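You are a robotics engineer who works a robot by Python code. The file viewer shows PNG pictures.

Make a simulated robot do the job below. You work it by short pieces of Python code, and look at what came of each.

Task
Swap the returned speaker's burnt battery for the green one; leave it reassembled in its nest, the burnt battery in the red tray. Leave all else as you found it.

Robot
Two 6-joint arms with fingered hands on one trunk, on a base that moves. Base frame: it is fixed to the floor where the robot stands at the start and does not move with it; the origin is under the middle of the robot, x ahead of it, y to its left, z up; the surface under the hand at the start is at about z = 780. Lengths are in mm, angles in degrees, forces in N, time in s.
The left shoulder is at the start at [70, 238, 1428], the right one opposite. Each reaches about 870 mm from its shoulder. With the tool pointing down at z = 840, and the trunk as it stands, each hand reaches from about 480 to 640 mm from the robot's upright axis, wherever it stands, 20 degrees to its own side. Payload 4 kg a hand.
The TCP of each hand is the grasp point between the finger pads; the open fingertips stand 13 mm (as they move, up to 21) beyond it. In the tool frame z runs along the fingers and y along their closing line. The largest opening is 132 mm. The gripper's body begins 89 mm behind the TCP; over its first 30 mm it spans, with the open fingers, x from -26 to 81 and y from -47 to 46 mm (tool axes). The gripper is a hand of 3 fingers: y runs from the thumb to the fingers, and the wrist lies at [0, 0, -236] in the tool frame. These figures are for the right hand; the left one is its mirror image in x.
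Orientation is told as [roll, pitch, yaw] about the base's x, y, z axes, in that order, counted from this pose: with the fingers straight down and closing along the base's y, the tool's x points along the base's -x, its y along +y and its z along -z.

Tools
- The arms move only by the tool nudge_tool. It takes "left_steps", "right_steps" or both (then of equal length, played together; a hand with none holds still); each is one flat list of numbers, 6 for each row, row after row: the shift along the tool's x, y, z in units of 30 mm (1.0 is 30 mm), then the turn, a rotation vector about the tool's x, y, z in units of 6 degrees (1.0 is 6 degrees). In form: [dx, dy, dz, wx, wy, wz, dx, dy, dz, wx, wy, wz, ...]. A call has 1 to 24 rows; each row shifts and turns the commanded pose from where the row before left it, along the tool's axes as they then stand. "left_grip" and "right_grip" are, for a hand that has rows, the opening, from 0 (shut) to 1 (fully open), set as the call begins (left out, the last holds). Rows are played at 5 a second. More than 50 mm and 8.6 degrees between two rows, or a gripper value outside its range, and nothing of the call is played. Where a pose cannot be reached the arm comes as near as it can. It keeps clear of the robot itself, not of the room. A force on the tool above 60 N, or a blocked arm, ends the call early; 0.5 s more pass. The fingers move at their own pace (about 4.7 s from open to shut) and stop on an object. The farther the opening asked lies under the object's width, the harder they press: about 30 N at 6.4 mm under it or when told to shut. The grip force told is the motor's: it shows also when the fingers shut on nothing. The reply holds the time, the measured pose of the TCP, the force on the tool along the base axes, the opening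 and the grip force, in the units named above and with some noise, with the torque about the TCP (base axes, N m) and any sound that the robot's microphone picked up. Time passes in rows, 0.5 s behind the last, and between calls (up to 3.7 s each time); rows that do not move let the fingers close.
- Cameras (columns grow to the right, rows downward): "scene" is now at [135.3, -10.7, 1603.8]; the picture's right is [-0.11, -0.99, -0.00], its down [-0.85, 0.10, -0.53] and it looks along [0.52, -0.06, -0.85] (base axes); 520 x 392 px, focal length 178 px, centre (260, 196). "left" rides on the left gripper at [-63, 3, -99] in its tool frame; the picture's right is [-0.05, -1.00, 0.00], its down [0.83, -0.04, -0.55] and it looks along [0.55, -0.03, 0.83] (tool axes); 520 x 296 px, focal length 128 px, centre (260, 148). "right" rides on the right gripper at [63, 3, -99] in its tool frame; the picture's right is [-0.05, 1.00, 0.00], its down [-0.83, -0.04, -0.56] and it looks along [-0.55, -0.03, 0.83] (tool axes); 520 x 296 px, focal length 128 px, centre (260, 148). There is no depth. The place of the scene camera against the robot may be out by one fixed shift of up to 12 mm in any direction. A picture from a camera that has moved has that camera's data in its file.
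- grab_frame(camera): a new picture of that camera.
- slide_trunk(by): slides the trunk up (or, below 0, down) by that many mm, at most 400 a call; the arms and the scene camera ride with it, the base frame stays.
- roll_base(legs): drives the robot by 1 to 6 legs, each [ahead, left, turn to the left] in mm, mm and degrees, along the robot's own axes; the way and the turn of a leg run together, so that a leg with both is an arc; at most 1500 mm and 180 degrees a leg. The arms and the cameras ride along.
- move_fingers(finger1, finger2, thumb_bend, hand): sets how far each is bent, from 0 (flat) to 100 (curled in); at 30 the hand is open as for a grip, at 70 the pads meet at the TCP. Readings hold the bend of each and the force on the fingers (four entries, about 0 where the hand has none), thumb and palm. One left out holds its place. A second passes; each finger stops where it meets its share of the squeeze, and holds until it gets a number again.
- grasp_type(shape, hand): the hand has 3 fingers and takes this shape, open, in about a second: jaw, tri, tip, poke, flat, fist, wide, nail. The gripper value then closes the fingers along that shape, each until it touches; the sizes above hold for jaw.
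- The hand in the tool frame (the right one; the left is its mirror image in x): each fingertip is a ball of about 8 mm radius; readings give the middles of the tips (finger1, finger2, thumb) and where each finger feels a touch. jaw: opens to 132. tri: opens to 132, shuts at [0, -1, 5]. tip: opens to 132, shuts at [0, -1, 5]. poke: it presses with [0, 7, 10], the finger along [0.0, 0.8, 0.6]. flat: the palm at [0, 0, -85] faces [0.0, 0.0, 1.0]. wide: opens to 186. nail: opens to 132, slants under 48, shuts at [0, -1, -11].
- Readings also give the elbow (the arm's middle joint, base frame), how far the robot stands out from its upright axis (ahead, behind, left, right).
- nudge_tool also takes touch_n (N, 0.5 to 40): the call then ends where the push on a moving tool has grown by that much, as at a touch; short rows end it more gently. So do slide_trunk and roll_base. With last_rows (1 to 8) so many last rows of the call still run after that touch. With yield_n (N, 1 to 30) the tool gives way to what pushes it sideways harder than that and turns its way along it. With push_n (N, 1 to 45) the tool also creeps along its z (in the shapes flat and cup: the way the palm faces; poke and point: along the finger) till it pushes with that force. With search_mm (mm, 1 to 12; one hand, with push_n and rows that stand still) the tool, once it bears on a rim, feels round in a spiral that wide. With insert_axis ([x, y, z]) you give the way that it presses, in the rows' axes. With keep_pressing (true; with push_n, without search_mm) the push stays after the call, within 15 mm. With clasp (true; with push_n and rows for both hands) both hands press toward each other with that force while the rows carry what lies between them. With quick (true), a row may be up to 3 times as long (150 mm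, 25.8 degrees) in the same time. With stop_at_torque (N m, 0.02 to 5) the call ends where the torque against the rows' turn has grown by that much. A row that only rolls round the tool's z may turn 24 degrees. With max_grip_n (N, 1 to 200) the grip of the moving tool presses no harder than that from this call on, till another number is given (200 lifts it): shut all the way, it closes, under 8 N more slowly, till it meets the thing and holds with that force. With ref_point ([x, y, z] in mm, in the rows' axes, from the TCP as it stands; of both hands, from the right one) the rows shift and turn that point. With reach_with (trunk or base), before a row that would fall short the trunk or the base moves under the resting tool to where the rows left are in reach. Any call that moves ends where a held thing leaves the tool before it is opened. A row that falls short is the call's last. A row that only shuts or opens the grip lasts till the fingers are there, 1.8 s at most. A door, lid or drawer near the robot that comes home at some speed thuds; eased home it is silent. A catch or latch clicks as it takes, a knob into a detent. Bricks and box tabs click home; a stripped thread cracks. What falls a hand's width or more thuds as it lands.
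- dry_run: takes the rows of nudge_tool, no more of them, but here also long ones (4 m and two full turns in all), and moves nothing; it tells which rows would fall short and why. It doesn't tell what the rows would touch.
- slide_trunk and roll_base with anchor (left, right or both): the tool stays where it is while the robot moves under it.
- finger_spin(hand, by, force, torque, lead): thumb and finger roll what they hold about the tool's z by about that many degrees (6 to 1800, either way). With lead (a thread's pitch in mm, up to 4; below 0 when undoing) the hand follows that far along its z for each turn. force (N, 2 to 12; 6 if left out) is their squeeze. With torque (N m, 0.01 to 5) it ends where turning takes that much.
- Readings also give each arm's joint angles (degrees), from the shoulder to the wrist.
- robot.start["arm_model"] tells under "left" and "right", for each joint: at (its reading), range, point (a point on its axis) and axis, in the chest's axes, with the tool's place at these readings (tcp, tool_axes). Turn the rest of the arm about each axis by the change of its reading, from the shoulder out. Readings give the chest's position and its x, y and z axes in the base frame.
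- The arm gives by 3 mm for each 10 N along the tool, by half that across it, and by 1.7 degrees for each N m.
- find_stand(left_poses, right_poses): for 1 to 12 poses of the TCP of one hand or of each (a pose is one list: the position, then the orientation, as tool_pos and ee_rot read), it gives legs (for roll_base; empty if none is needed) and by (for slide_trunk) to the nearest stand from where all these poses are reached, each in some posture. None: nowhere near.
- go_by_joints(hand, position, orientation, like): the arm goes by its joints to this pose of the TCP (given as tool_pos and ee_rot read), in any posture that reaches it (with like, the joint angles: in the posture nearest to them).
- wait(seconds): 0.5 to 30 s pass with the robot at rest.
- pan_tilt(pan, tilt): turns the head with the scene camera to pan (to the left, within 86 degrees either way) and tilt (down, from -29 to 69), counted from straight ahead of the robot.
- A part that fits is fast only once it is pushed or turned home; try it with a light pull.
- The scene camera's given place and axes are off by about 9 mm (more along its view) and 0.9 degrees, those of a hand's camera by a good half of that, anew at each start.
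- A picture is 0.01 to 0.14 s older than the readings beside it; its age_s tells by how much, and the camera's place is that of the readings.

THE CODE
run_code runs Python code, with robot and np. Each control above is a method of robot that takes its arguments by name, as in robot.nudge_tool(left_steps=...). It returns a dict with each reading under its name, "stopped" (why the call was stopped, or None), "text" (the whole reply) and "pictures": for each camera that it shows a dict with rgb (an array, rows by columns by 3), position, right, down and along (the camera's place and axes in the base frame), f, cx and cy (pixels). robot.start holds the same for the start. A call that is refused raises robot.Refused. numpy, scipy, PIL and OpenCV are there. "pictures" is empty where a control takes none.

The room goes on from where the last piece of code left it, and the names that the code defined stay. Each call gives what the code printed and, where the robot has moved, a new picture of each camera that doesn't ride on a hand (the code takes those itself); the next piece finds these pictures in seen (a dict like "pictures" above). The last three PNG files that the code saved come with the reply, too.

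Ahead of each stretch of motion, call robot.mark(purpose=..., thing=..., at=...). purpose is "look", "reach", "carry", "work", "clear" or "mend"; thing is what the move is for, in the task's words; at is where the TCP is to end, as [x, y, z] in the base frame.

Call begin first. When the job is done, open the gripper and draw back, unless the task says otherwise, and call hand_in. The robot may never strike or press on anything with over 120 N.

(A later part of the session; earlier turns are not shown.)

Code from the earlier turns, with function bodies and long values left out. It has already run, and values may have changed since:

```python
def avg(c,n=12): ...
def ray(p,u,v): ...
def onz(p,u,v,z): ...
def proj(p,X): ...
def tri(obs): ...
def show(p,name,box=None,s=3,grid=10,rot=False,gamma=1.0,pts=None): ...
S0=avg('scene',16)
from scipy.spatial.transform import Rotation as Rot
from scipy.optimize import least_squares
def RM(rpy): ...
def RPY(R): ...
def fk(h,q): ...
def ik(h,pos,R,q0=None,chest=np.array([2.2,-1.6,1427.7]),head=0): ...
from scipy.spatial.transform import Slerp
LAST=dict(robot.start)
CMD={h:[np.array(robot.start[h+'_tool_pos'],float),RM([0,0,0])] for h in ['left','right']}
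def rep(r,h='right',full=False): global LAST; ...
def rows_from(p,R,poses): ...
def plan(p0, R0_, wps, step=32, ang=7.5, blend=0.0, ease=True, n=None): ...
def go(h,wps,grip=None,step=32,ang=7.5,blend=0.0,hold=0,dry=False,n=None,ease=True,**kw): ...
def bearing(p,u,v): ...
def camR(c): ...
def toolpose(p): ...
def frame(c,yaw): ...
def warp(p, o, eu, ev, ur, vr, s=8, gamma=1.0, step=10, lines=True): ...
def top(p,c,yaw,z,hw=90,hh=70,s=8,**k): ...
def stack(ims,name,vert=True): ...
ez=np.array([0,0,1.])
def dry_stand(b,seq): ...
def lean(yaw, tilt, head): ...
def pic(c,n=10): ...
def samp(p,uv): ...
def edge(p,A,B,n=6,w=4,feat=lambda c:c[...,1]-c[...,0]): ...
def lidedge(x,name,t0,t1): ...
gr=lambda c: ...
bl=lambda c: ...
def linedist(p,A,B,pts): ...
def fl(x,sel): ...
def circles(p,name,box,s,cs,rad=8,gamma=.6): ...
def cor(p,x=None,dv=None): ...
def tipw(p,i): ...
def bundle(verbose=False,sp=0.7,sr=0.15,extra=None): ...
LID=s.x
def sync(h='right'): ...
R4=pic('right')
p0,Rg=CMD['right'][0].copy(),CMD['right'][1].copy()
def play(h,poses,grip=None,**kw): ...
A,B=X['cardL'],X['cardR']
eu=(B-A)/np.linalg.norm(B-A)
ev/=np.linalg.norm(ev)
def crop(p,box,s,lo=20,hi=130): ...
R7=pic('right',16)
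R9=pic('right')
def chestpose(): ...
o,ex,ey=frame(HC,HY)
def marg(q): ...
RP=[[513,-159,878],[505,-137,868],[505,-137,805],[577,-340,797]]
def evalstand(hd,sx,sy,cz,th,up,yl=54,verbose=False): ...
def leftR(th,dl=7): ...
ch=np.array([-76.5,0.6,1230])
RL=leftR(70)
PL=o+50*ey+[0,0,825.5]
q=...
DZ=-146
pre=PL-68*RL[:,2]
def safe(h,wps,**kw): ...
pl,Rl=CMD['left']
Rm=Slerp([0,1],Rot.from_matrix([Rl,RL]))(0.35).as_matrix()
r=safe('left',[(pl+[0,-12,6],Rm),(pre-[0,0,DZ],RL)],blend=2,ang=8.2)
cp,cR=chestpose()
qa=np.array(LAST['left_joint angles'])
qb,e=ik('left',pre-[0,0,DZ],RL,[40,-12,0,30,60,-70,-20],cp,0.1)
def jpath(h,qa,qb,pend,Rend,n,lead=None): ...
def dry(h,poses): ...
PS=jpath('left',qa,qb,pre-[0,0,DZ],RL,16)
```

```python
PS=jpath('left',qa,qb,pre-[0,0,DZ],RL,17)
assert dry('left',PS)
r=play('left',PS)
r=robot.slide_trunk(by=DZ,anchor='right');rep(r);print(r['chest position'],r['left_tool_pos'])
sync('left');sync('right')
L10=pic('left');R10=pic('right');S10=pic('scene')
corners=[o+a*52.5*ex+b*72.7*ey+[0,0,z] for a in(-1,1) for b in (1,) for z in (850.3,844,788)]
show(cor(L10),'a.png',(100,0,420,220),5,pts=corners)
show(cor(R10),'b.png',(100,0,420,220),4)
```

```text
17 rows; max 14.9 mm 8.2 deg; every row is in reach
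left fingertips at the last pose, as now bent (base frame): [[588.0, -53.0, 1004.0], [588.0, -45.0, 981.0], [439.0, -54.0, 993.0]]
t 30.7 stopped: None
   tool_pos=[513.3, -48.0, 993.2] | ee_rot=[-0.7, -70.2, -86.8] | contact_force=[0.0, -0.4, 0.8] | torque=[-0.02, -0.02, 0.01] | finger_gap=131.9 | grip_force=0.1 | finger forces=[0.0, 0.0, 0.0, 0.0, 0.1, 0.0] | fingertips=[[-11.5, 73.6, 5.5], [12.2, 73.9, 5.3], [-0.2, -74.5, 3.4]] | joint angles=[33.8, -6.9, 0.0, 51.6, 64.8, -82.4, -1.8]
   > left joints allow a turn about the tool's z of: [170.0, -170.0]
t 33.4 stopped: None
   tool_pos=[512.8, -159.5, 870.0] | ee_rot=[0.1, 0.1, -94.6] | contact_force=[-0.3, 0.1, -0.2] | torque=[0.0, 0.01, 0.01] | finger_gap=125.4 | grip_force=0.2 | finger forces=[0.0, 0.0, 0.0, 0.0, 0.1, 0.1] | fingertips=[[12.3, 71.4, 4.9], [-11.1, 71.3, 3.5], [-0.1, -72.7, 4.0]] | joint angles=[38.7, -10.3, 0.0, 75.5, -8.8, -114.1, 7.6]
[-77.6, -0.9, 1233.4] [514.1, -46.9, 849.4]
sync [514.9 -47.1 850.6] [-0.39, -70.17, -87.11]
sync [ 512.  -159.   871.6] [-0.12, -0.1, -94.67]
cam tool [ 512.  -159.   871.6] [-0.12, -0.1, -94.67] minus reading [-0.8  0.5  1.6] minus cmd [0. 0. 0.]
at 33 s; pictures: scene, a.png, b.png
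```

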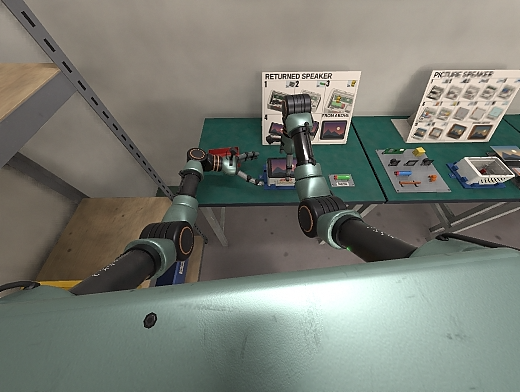

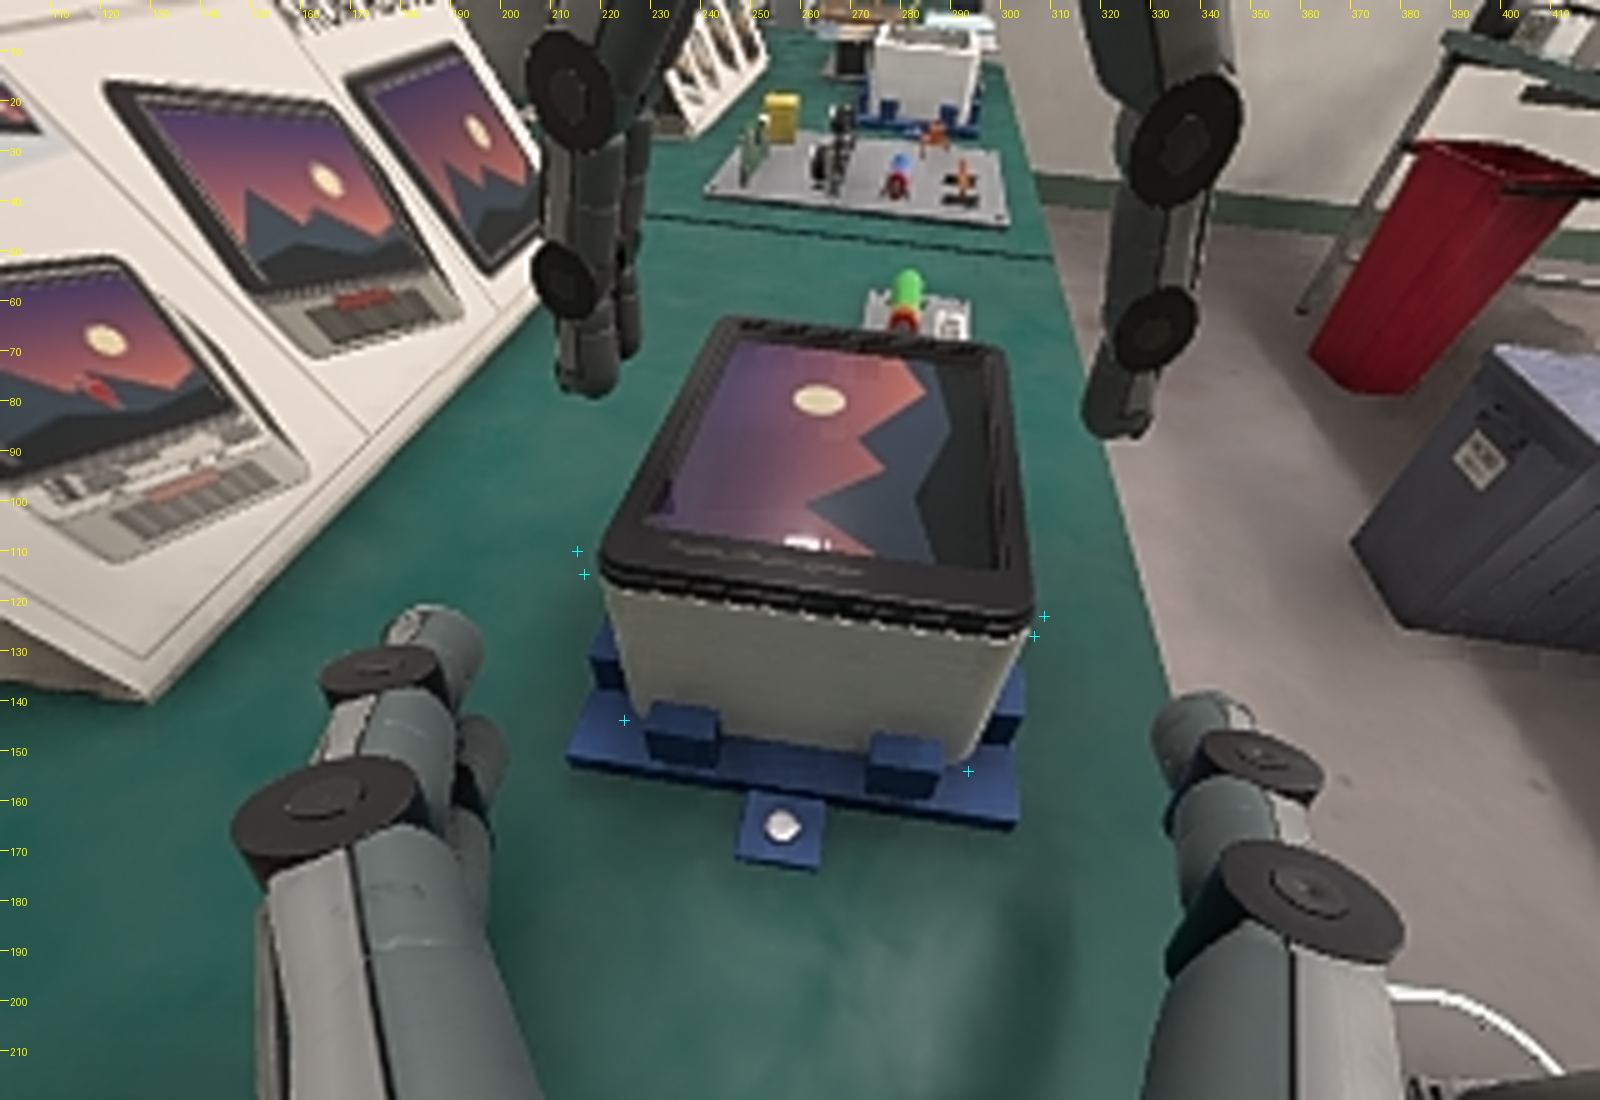

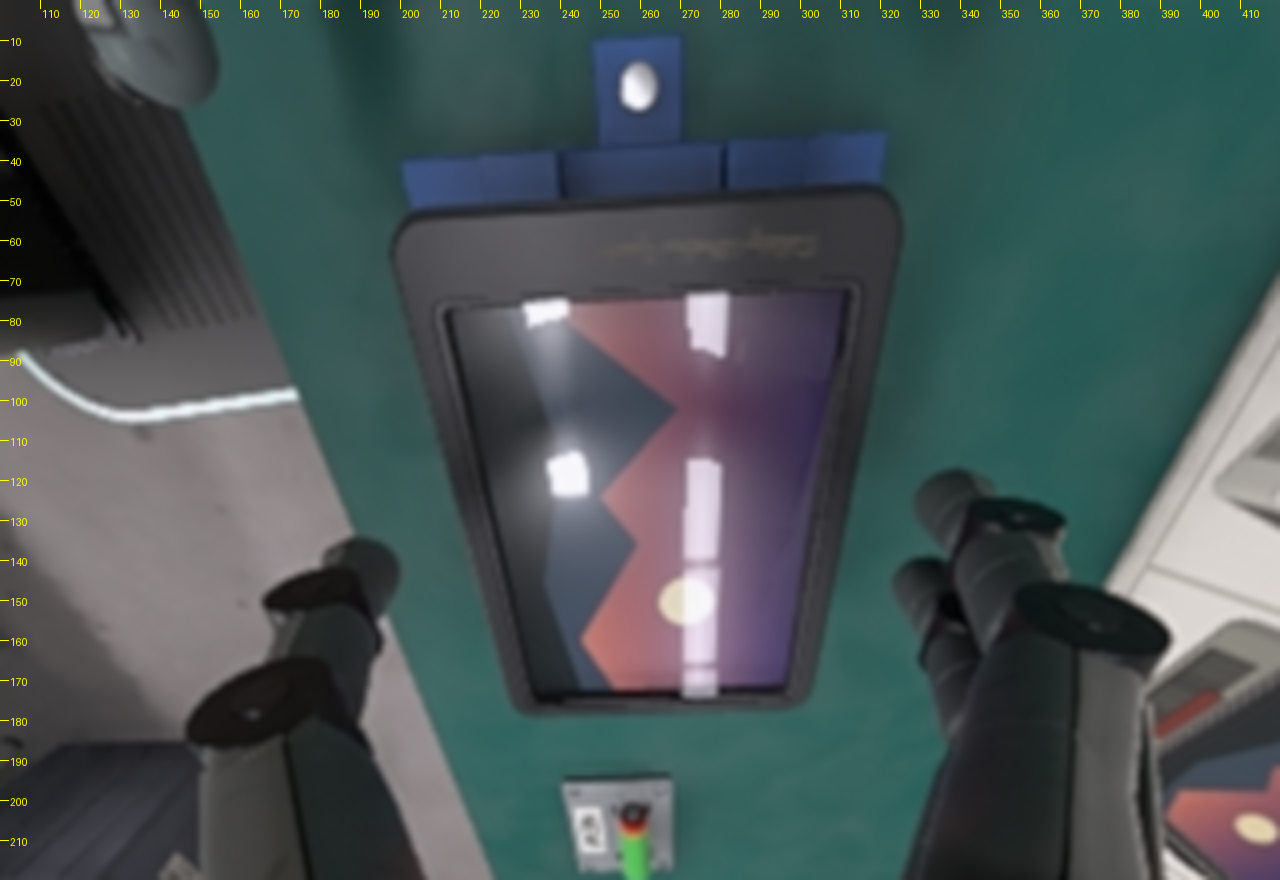

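```python
show(cor(L10),'a.png',(205,55,315,180),10,gamma=.6,grid=5)
stack([warp(L10,o+72.7*ey,ex,ez,(70,-70),(865,780),10,step=5,gamma=.55)],'b.png')
def both(pl,pr,lg=None,rg=None,dryonly=False,**kw):
    a=dict(left_steps=rows_from(*CMD['left'],pl),right_steps=rows_from(*CMD['right'],pr))
    t=robot.dry_run(**a)['text'];print(t)
    if dryonly: return
    assert 'every row is in reach' in t
    if lg is not None: a['left_grip']=float(lg)
    if rg is not None: a['right_grip']=float(rg)
    r=robot.nudge_tool(**a,**kw);CMD['left']=[pl[-1][0].copy(),pl[-1][1]];CMD['right']=[pr[-1][0].copy(),pr[-1][1]];rep(r,'left');rep(r,'right');return r
CMD['left'][1]=L10['tR'];CMD['right'][1]=Rot.from_matrix(R10['tR']).as_matrix();CMD['left'][1]=Rot.from_matrix(L10['tR']).as_matrix()
RG=RM([0.7,0,-94.8]);PG=np.array([513.3,-160.5,851.3])
print('tips z',[(PG+RG@t)[2] for t in ([0,53,5.5],[0,-54,3.5])])
pl=plan(*CMD['left'],[(PL,RL)],n=5);pr=plan(*CMD['right'],[(PG,RG)],n=5)
both(pl,pr,dryonly=True)
```

```text
tips z [np.float64(846.4479115111355), np.float64(847.140543161085)]
every row is in reach
left fingertips at the last pose, as now bent (base frame): [[590.0, -116.0, 833.0], [590.0, -108.0, 810.0], [441.0, -116.0, 822.0]]
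right fingertips at the last pose, as now bent (base frame): [[585.0, -156.0, 845.0], [583.0, -180.0, 845.0], [442.0, -156.0, 844.0]]
at 33 s; pictures: scene, a.png, b.png
```

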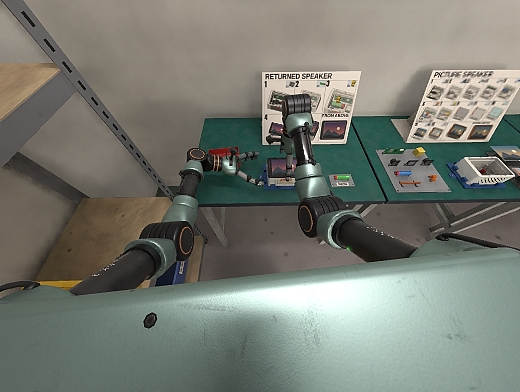

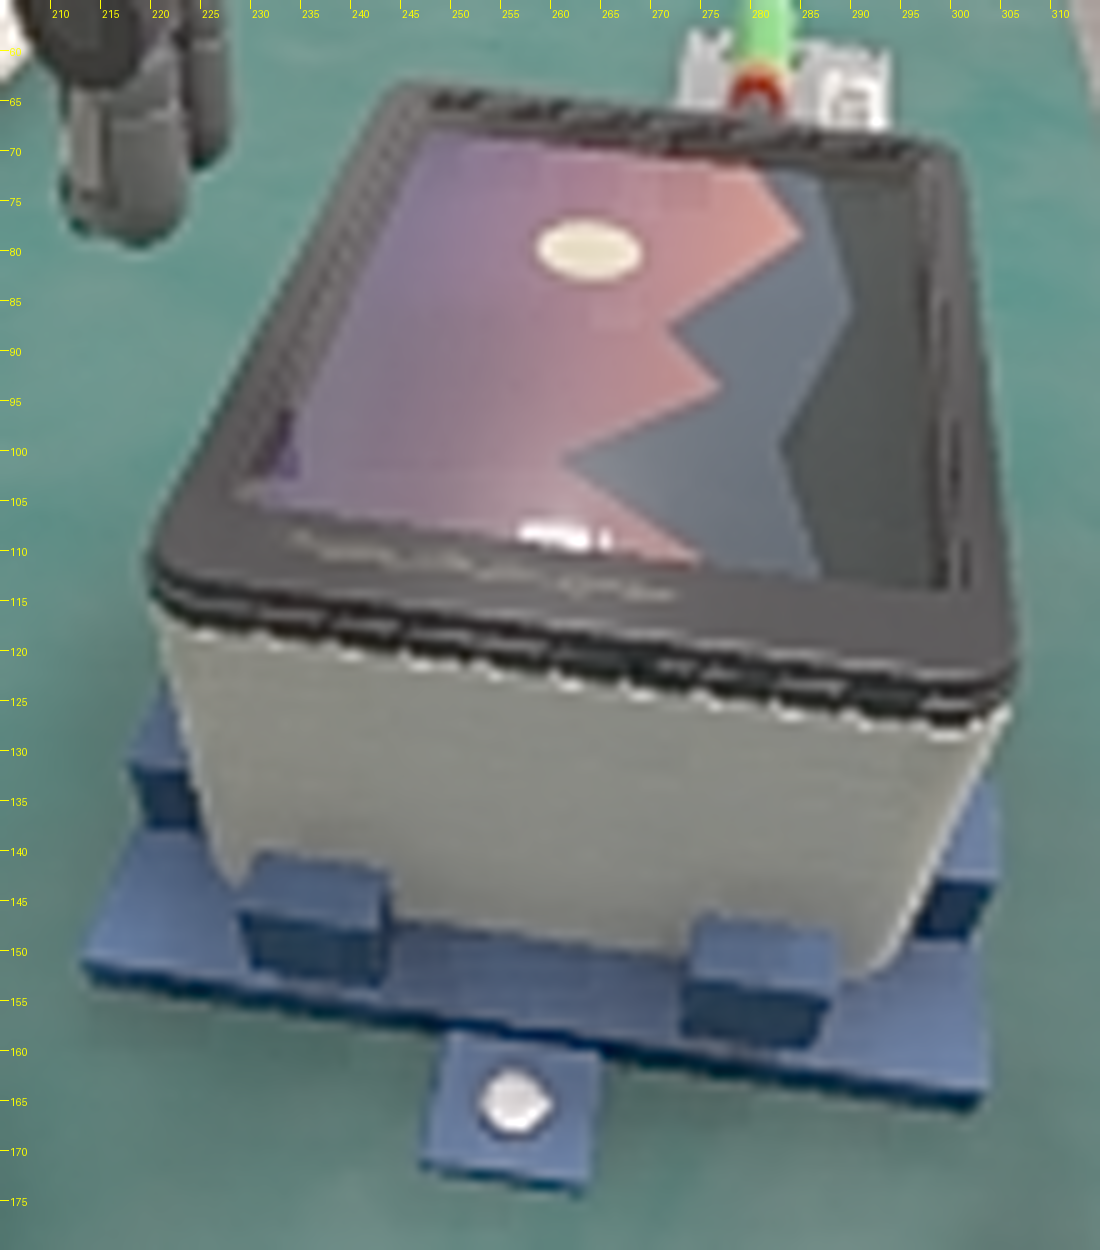

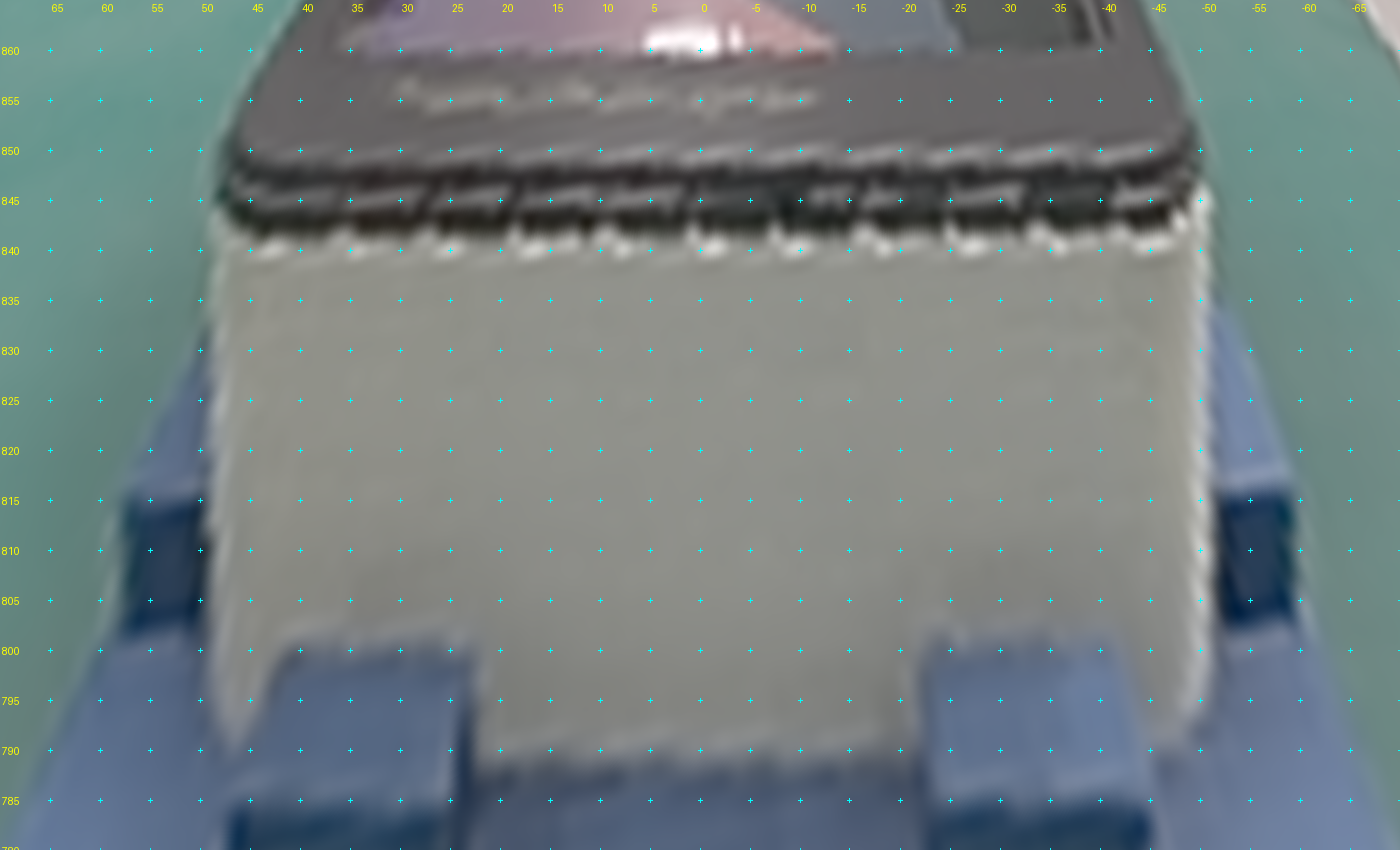

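```python
def fitlid(p,x0,segs=None):
    segs=segs or [('F',28,58,gr),('F',-58,-30,gr),('N',28,58,gr),('N',-58,-30,gr),('R',-38,38,gr)]
    x=np.array(x0,float)
    for it in range(2):
        EP=[edge(p,*lidedge(x,nm,a,b),n=4,feat=f,w=3) for nm,a,b,f in segs]
        def f(y):
            xx=np.array([y[0],y[1],y[2],LID[3],LID[4],y[3]]);return np.concatenate([linedist(p,*lidedge(xx,*s[:3]),e) for s,e in zip(segs,EP)])
        s=least_squares(f,x[[0,1,2,5]],loss='soft_l1',f_scale=.2);x[[0,1,2,5]]=s.x
    c=np.array([x[0],x[1],x[5]]);print('lid',np.round(s.x,2).tolist(),'rms %.2f'%s.fun.std(),'tcp-lid',np.round(p['tp']-c,2).tolist());return x
for p in [R4,R7,R9,R10]: xl=fitlid(p,LID)
x4=fitlid(R4,LID)
PG=np.array([xl[0]+0.6,xl[1]-1,xl[5]+(R4['tp'][2]-x4[5])+0.3]);print(PG)
robot.mark(purpose='reach',thing="speaker's housing and lid",at=[float(v) for v in PG])
PL2=PL+[-0.3,0,0.5]
pl=plan(*CMD['left'],[(PL2,RL)],n=5);pr=plan(*CMD['right'],[(PG,RG)],n=5)
r=both(pl,pr)
L11=pic('left');R11=pic('right');print(L11['tp']);fitlid(R11,LID)
show(cor(L11),'a.png',(130,0,390,220),5)
show(cor(R11),'b.png',(130,0,390,220),5)
```

```text
lid [512.97, -160.21, -4.42, 846.41] rms 0.15 tcp-lid [0.58, 1.16, 4.39]
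lid [514.3, -161.31, -4.53, 846.74] rms 0.15 tcp-lid [0.61, 1.52, 6.96]
lid [514.22, -160.94, -4.49, 847.57] rms 0.14 tcp-lid [0.9, 1.35, 7.93]
lid [513.09, -160.18, -4.6, 848.57] rms 0.06 tcp-lid [-1.14, 1.19, 23.03]
lid [512.97, -160.21, -4.42, 846.41] rms 0.15 tcp-lid [0.58, 1.16, 4.39]
[ 513.7 -161.2  853.3]
every row is in reach
left fingertips at the last pose, as now bent (base frame): [[590.0, -116.0, 833.0], [590.0, -108.0, 811.0], [441.0, -116.0, 822.0]]
right fingertips at the last pose, as now bent (base frame): [[585.0, -157.0, 847.0], [583.0, -181.0, 847.0], [442.0, -157.0, 846.0]]
t 34.8 stopped: None
   tool_pos=[514.4, -109.3, 822.0] | ee_rot=[0.7, -69.9, -88.3] | contact_force=[0.4, 1.6, 0.3] | torque=[-0.01, 0.03, 0.01] | finger_gap=131.9 | grip_force=0.0 | finger forces=[0.0, 0.1, 0.0, 0.0, 0.1, 0.0] | fingertips=[[-11.5, 73.6, 5.5], [12.2, 73.9, 5.3], [-0.2, -74.5, 3.4]] | joint angles=[39.0, -12.5, 0.0, 36.9, 62.6, -73.9, -8.9]
   > left joints allow a turn about the tool's z of: [160.0, -180.0]
   > right joints allow a turn about the tool's z of: [160.0, -180.0]
t 34.8 stopped: None
   tool_pos=[514.2, -161.9, 850.1] | ee_rot=[0.9, 0.0, -94.6] | contact_force=[0.2, 0.0, 0.7] | torque=[-0.02, 0.03, 0.02] | finger_gap=125.4 | grip_force=0.1 | finger forces=[0.1, 0.0, 0.0, 0.1, 0.1, 0.1] | fingertips=[[12.3, 71.4, 4.9], [-11.1, 71.3, 3.5], [-0.1, -72.7, 4.0]] | joint angles=[37.2, -9.9, 0.0, 74.5, -8.7, -110.8, 7.5]
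   > left joints allow a turn about the tool's z of: [160.0, -180.0]
   > right joints allow a turn about the tool's z of: [160.0, -180.0]
cam tool [ 513.7 -162.9  851.9] [0.79, -0.11, -94.62] minus reading [-0.5 -1.   1.8] minus cmd [-0.  -1.7 -1.4]
[ 516.3 -108.8  825.8]
lid [513.4, -162.08, -4.68, 847.33] rms 0.15 tcp-lid [0.27, -0.78, 4.54]
at 35 s; pictures: scene, a.png, b.png
```

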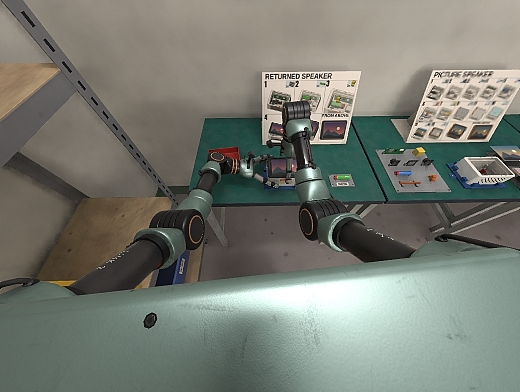

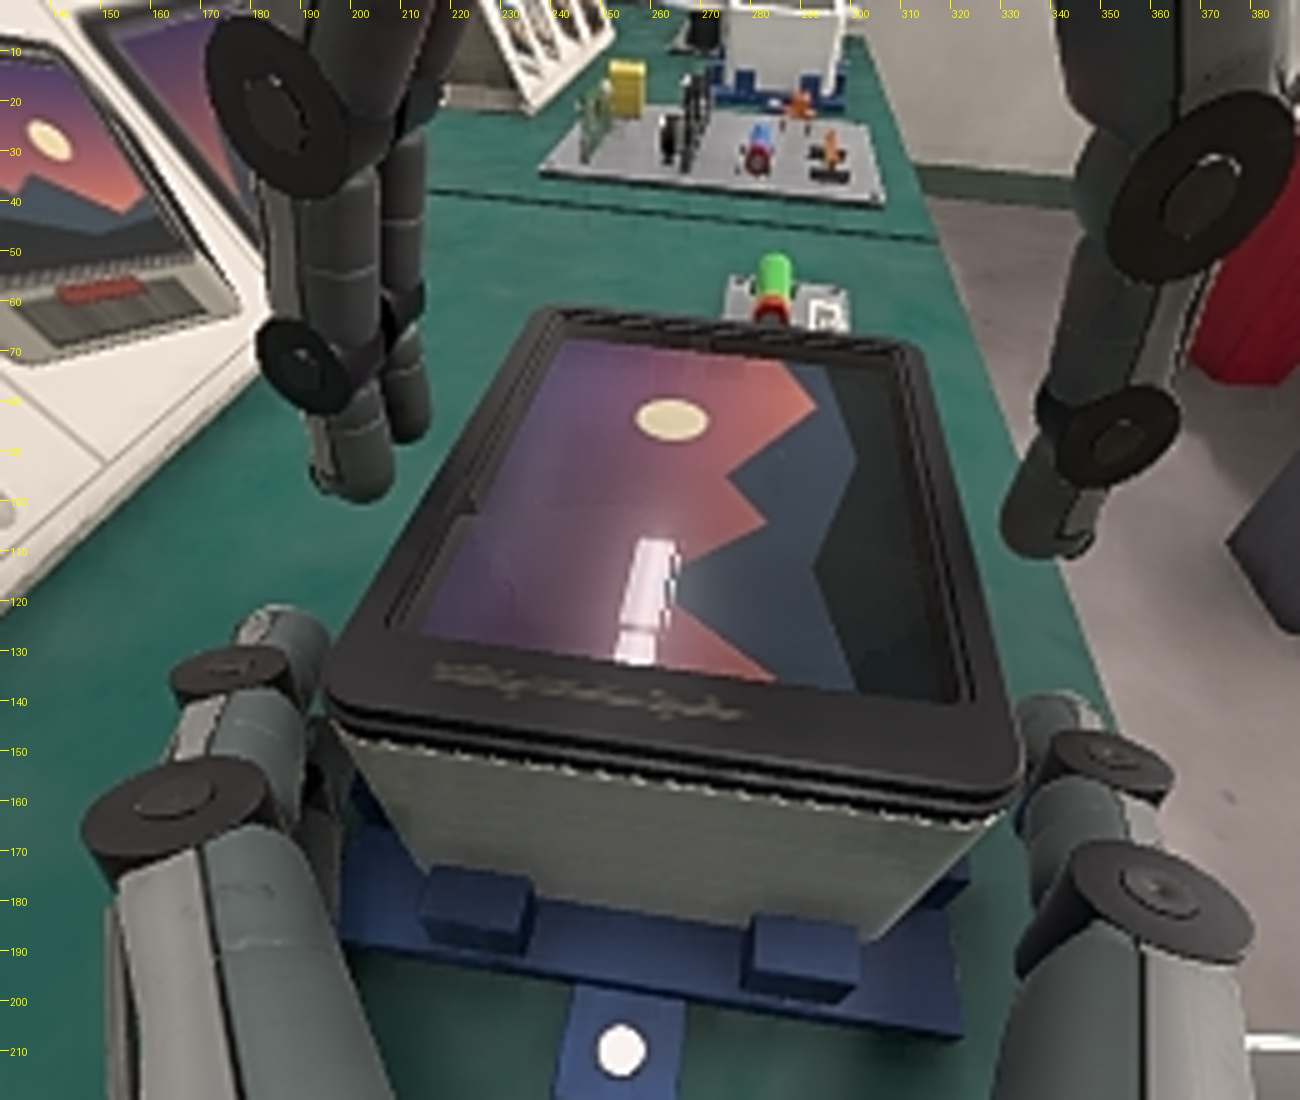

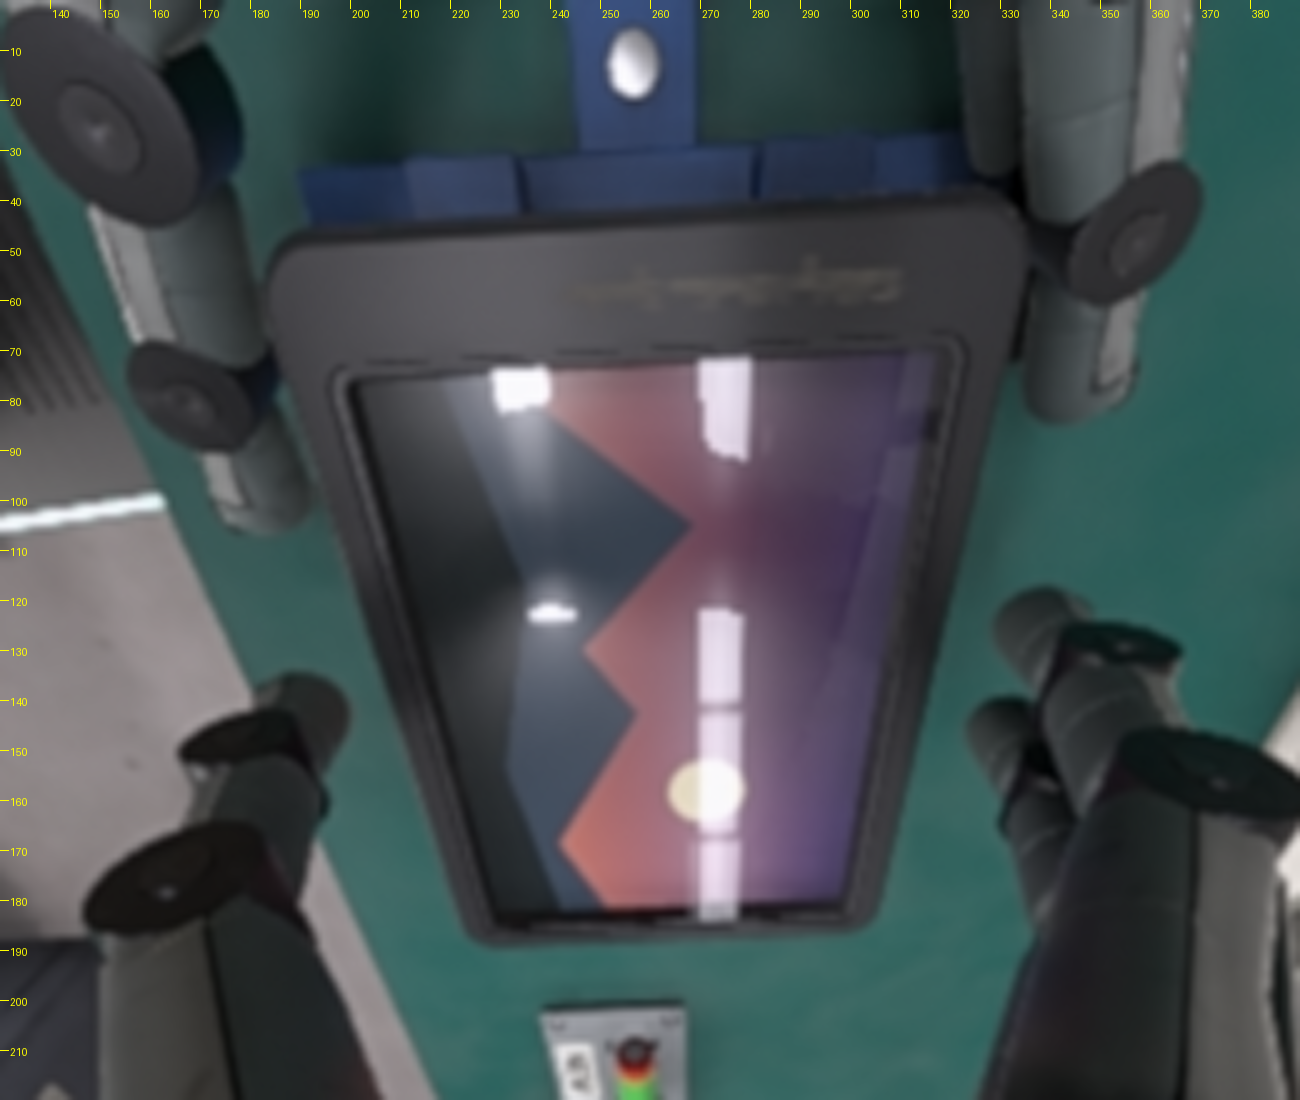

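```python
def still(h,n): return [(CMD[h][0].copy(),CMD[h][1].copy())]*n
r=both(still('left',3),still('right',3),lg=0,rg=0,max_grip_n=7)
L12=pic('left');R12=pic('right');print(L12['tp']);fitlid(R12,LID)
for t in r['left_touch']:
    w=L12['tp']+L12['tR']@np.array(t)-o;print('left touch local',w@ex,w@ey,w[2])
show(cor(L12),'a.png',(160,40,370,210),6,gamma=.7)
```

```text
every row is in reach
left fingertips at the last pose, as now bent (base frame): [[590.0, -116.0, 833.0], [590.0, -108.0, 811.0], [441.0, -116.0, 822.0]]
right fingertips at the last pose, as now bent (base frame): [[585.0, -157.0, 847.0], [583.0, -181.0, 847.0], [442.0, -157.0, 846.0]]
t 37.2 stopped: None
   tool_pos=[514.3, -109.4, 821.7] | ee_rot=[1.0, -69.8, -88.6] | contact_force=[1.0, -0.8, 0.9] | torque=[0.02, -0.06, -0.07] | finger_gap=107.3 | grip_force=7.2 | finger forces=[2.7, 4.1, 0.1, 0.0, 4.6, 0.0] | fingertips=[[-12.4, 61.9, 6.3], [12.7, 63.5, 4.9], [0.4, -60.4, 4.7]] | joint angles=[39.0, -12.5, 0.0, 36.9, 62.5, -73.9, -9.0]
   > left_mean force: [0.94, -0.07, 0.43]
   > left_touch: [[-11.0, 56.5, 1.7], [12.8, 57.4, 3.9], [0.1, -53.0, 4.8]]
   > right_mean force: [0.24, 0.2, 0.13]
   > right_touch: [[12.4, 53.0, 5.8], [-11.7, 53.3, 4.8], [-0.2, -55.2, 3.2]]
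   > left joints allow a turn about the tool's z of: [160.0, -180.0]
   > right joints allow a turn about the tool's z of: [160.0, -180.0]
t 37.2 stopped: None
   tool_pos=[514.4, -161.8, 850.2] | ee_rot=[0.8, 0.0, -94.6] | contact_force=[1.4, 0.3, 1.3] | torque=[0.02, 0.09, 0.05] | finger_gap=104.1 | grip_force=7.0 | finger forces=[3.0, 3.5, 0.1, 0.1, 6.2, 0.1] | fingertips=[[12.2, 58.9, 5.7], [-12.6, 59.4, 5.1], [0.1, -62.3, 5.2]] | joint angles=[37.3, -9.9, 0.0, 74.5, -8.6, -110.9, 7.5]
   > left_mean force: [0.94, -0.07, 0.43]
   > left_touch: [[-11.0, 56.5, 1.7], [12.8, 57.4, 3.9], [0.1, -53.0, 4.8]]
   > right_mean force: [0.24, 0.2, 0.13]
   > right_touch: [[12.4, 53.0, 5.8], [-11.7, 53.3, 4.8], [-0.2, -55.2, 3.2]]
   > left joints allow a turn about the tool's z of: [160.0, -180.0]
   > right joints allow a turn about the tool's z of: [160.0, -180.0]
cam tool [ 513.9 -162.7  852.1] [0.7, -0.09, -94.59] minus reading [-0.5 -0.9  1.9] minus cmd [ 0.2 -1.5 -1.2]
[ 516.3 -108.9  825.5]
lid [513.05, -161.86, -4.49, 847.48] rms 0.52 tcp-lid [0.81, -0.85, 4.58]
left touch local 55.29522707636533 52.097454507152634 835.6022716864328
left touch local 55.59152584191362 58.36604277151606 812.5212998613629
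left touch local -53.42861013906718 39.70679930665244 823.3664267024948
at 37 s; pictures: scene, a.png
```

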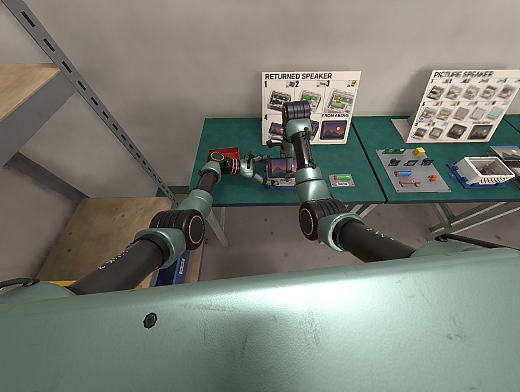

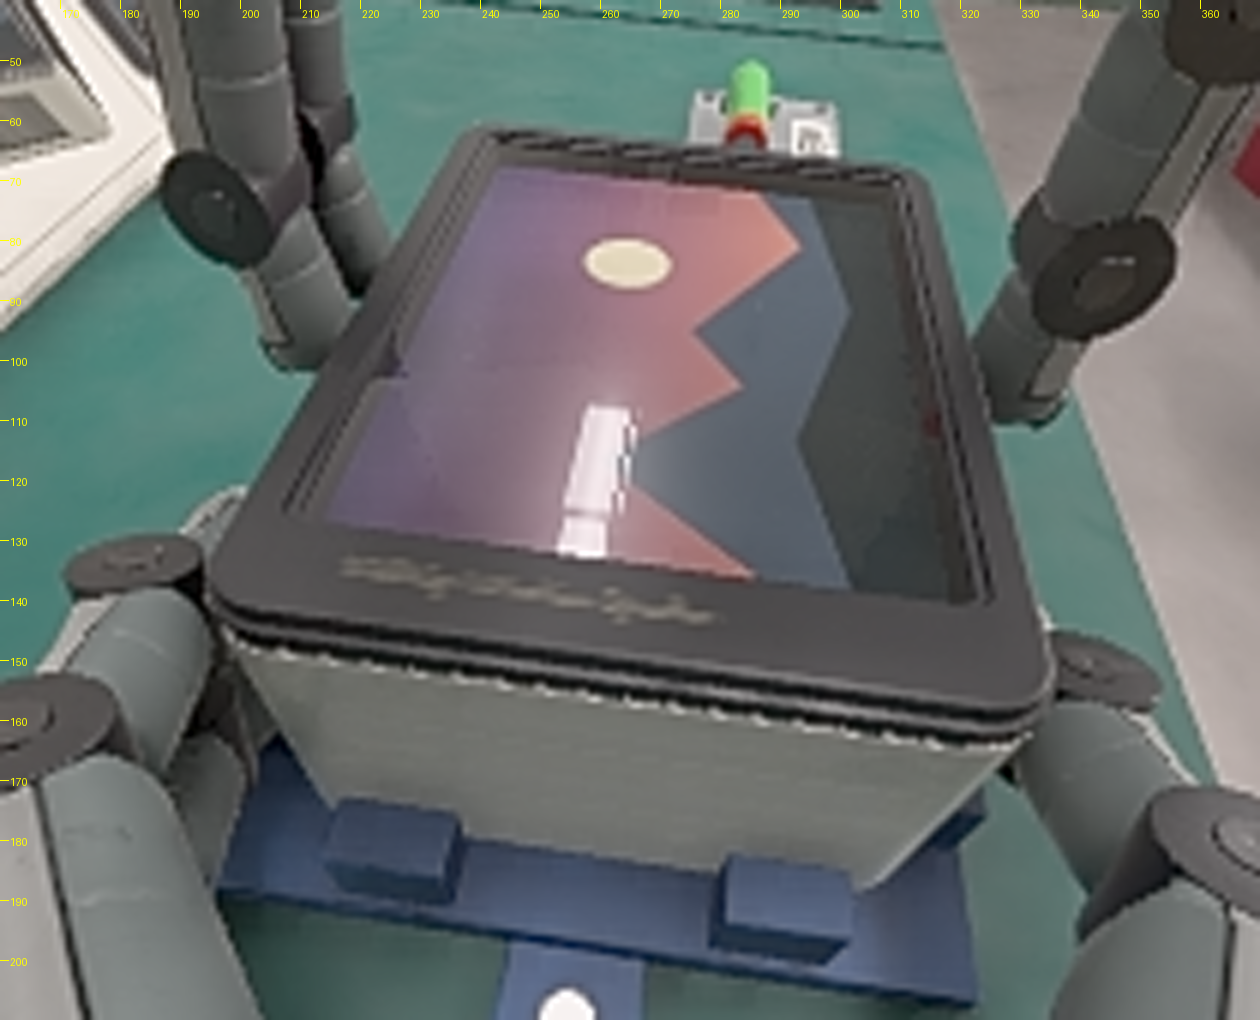

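```python
LIDHOME=[CMD['right'][0].copy(),CMD['right'][1].copy()];LEFTHOLD=[CMD['left'][0].copy(),CMD['left'][1].copy()]
pr0,Rr0=LIDHOME;pl0,Rl0=LEFTHOLD
robot.mark(purpose='work',thing="speaker's lid",at=[float(v) for v in pr0+[0,0,10]])
zl=[0,0,-.7,-1.4,-1.6,-1.6,-1.6,-1.6,-1.6,-1.6];zr=[0,0,0,1.5,3,5,7.5,10,10,10]
r=both([(pl0+[0,0,z],Rl0) for z in zl],[(pr0+[0,0,z],Rr0) for z in zr],lg=0,rg=0,max_grip_n=22)
L13=pic('left');R13=pic('right');print(L13['tp']);fitlid(R13,LID+[0,0,0,0,0,8])
show(cor(L13),'a.png',(160,30,370,210),6,gamma=.7)
show(cor(R13),'b.png',(130,0,390,220),5)
```

```text
every row is in reach
left fingertips at the last pose, as now bent (base frame): [[578.0, -117.0, 831.0], [579.0, -108.0, 809.0], [456.0, -117.0, 820.0]]
right fingertips at the last pose, as now bent (base frame): [[573.0, -156.0, 856.0], [571.0, -180.0, 857.0], [452.0, -158.0, 855.0]]
t 39.3 stopped: None
   tool_pos=[516.1, -109.7, 824.3] | ee_rot=[0.9, -70.0, -88.7] | contact_force=[-3.1, 1.5, 7.8] | torque=[-0.08, -0.02, -0.14] | finger_gap=104.5 | grip_force=21.7 | finger forces=[8.7, 9.6, 0.0, 0.0, 20.9, 0.0] | fingertips=[[-11.3, 60.3, 6.3], [12.6, 61.3, 6.3], [0.4, -60.4, 4.7]] | joint angles=[39.4, -12.4, 0.0, 36.3, 63.0, -74.0, -9.4]
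   > left_mean force: [-2.49, 1.94, 8.75]
   > left_touch: [[-11.2, 55.0, 4.6], [12.6, 55.2, 4.9], [0.7, -54.2, 4.4]]
   > right_mean force: [3.41, 3.21, -14.09]
   > right_touch: [[11.7, 52.8, 6.3], [-10.2, 53.1, 5.4], [-0.3, -54.9, 4.1]]
   > left joints allow a turn about the tool's z of: [160.0, -180.0]
   > right joints allow a turn about the tool's z of: [160.0, -180.0]
t 39.3 stopped: None
   tool_pos=[513.7, -160.5, 854.4] | ee_rot=[0.8, 0.0, -94.6] | contact_force=[3.3, 3.1, -14.2] | torque=[-0.01, -0.1, -0.02] | finger_gap=101.3 | grip_force=21.9 | finger forces=[11.7, 12.0, 0.0, 0.0, 20.8, 0.0] | fingertips=[[12.2, 58.9, 5.7], [-12.6, 59.4, 5.1], [-0.5, -60.0, 4.2]] | joint angles=[37.3, -10.1, 0.0, 75.2, -8.7, -111.7, 7.5]
   > left_mean force: [-2.49, 1.94, 8.75]
   > left_touch: [[-11.2, 55.0, 4.6], [12.6, 55.2, 4.9], [0.7, -54.2, 4.4]]
   > right_mean force: [3.41, 3.21, -14.09]
   > right_touch: [[11.7, 52.8, 6.3], [-10.2, 53.1, 5.4], [-0.3, -54.9, 4.1]]
   > left joints allow a turn about the tool's z of: [160.0, -180.0]
   > right joints allow a turn about the tool's z of: [160.0, -180.0]
cam tool [ 513.7 -161.1  855.3] [0.58, -0.04, -94.58] minus reading [-0.  -0.6  0.9] minus cmd [-0.   0.1 -7.9]
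[ 517.8 -108.6  826.8]
lid [512.56, -160.2, -3.67, 851.2] rms 0.72 tcp-lid [1.12, -0.91, 4.12]
at 39 s; pictures: scene, a.png, b.png
```

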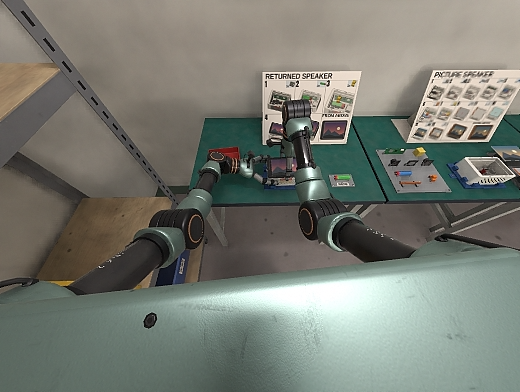

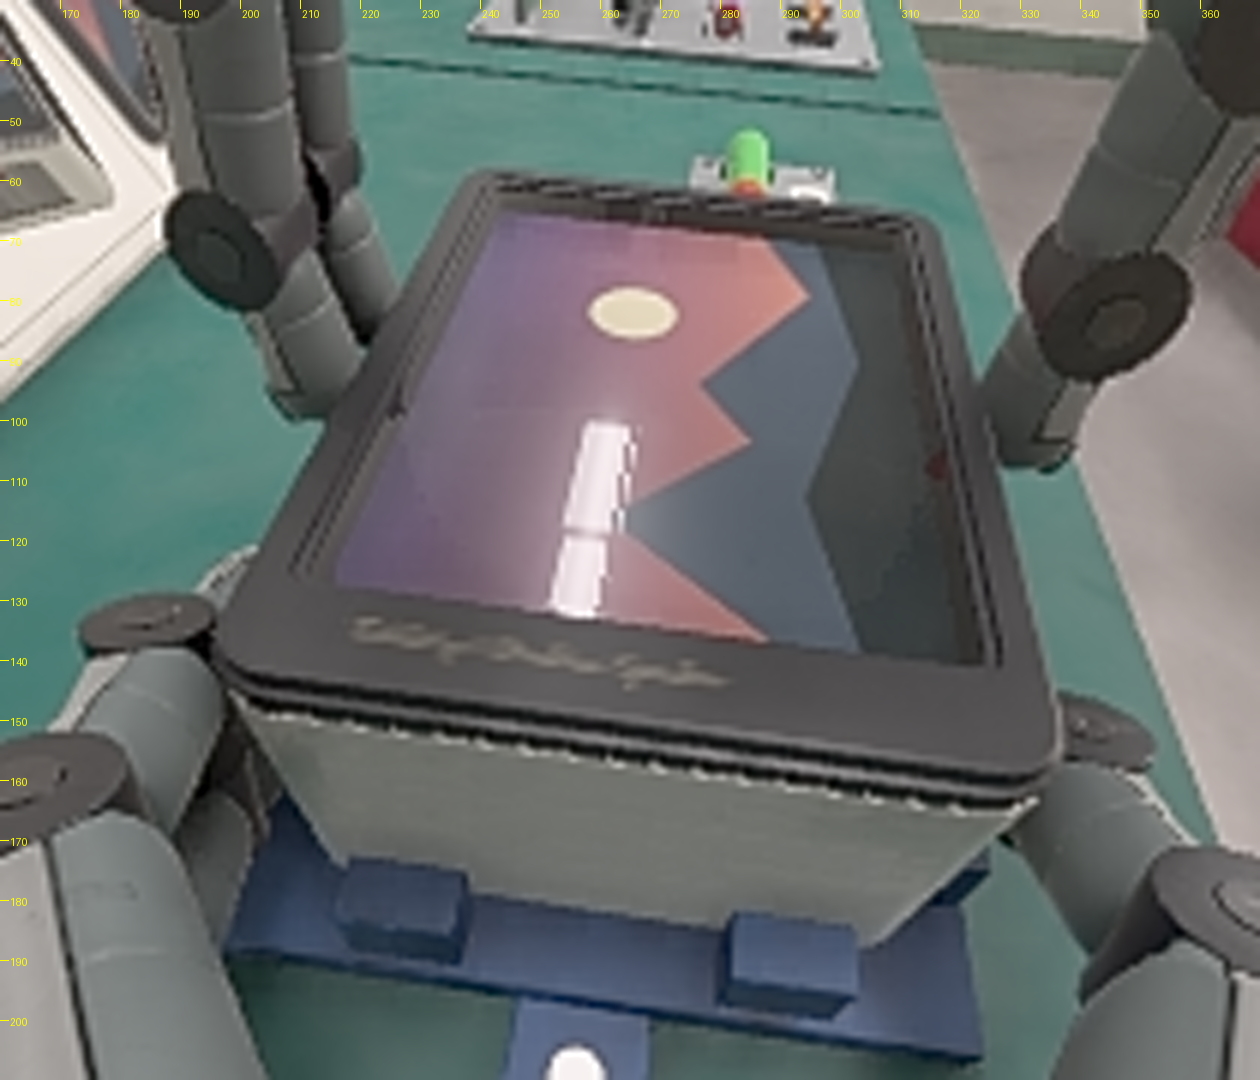

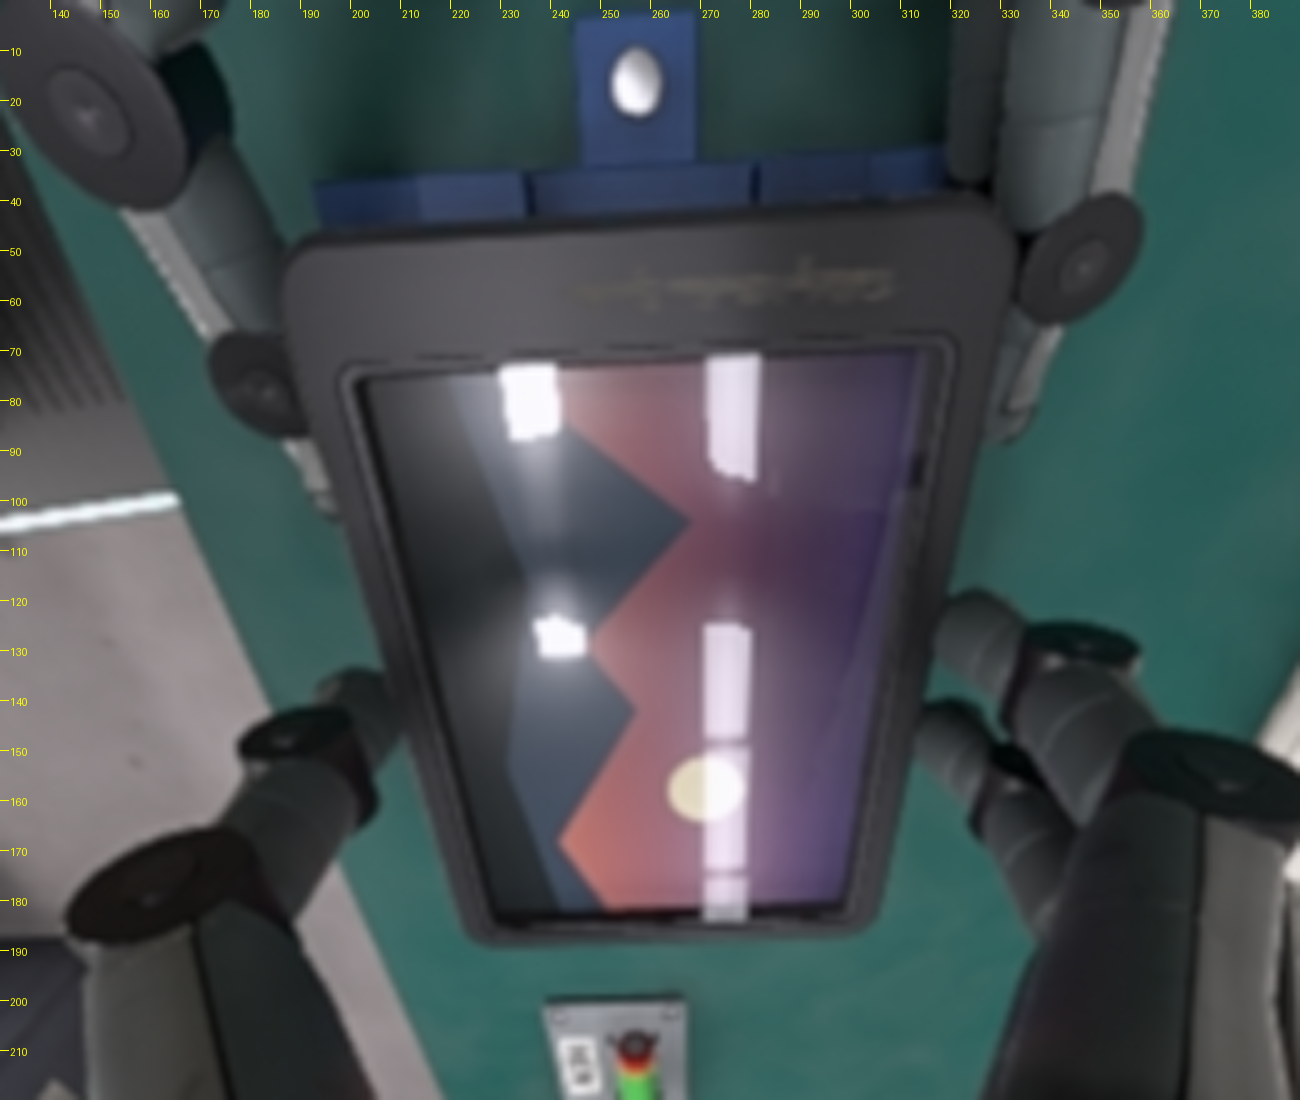

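```python
S13=pic('scene',24)
stack([warp(p,o-53*ex,ey,ez,(90,-90),(865,780),6,lines=False) for p in (S0,S10,S13)],'a.png')
show(cor(S10),'b.png',(255,152,315,195),22)
warp(L10,A,eu,ev,(20,280),(130,0),6,lines=False,step=50).save('c.png')
```

```text
at 39 s; pictures: a.png, b.png, c.png
```

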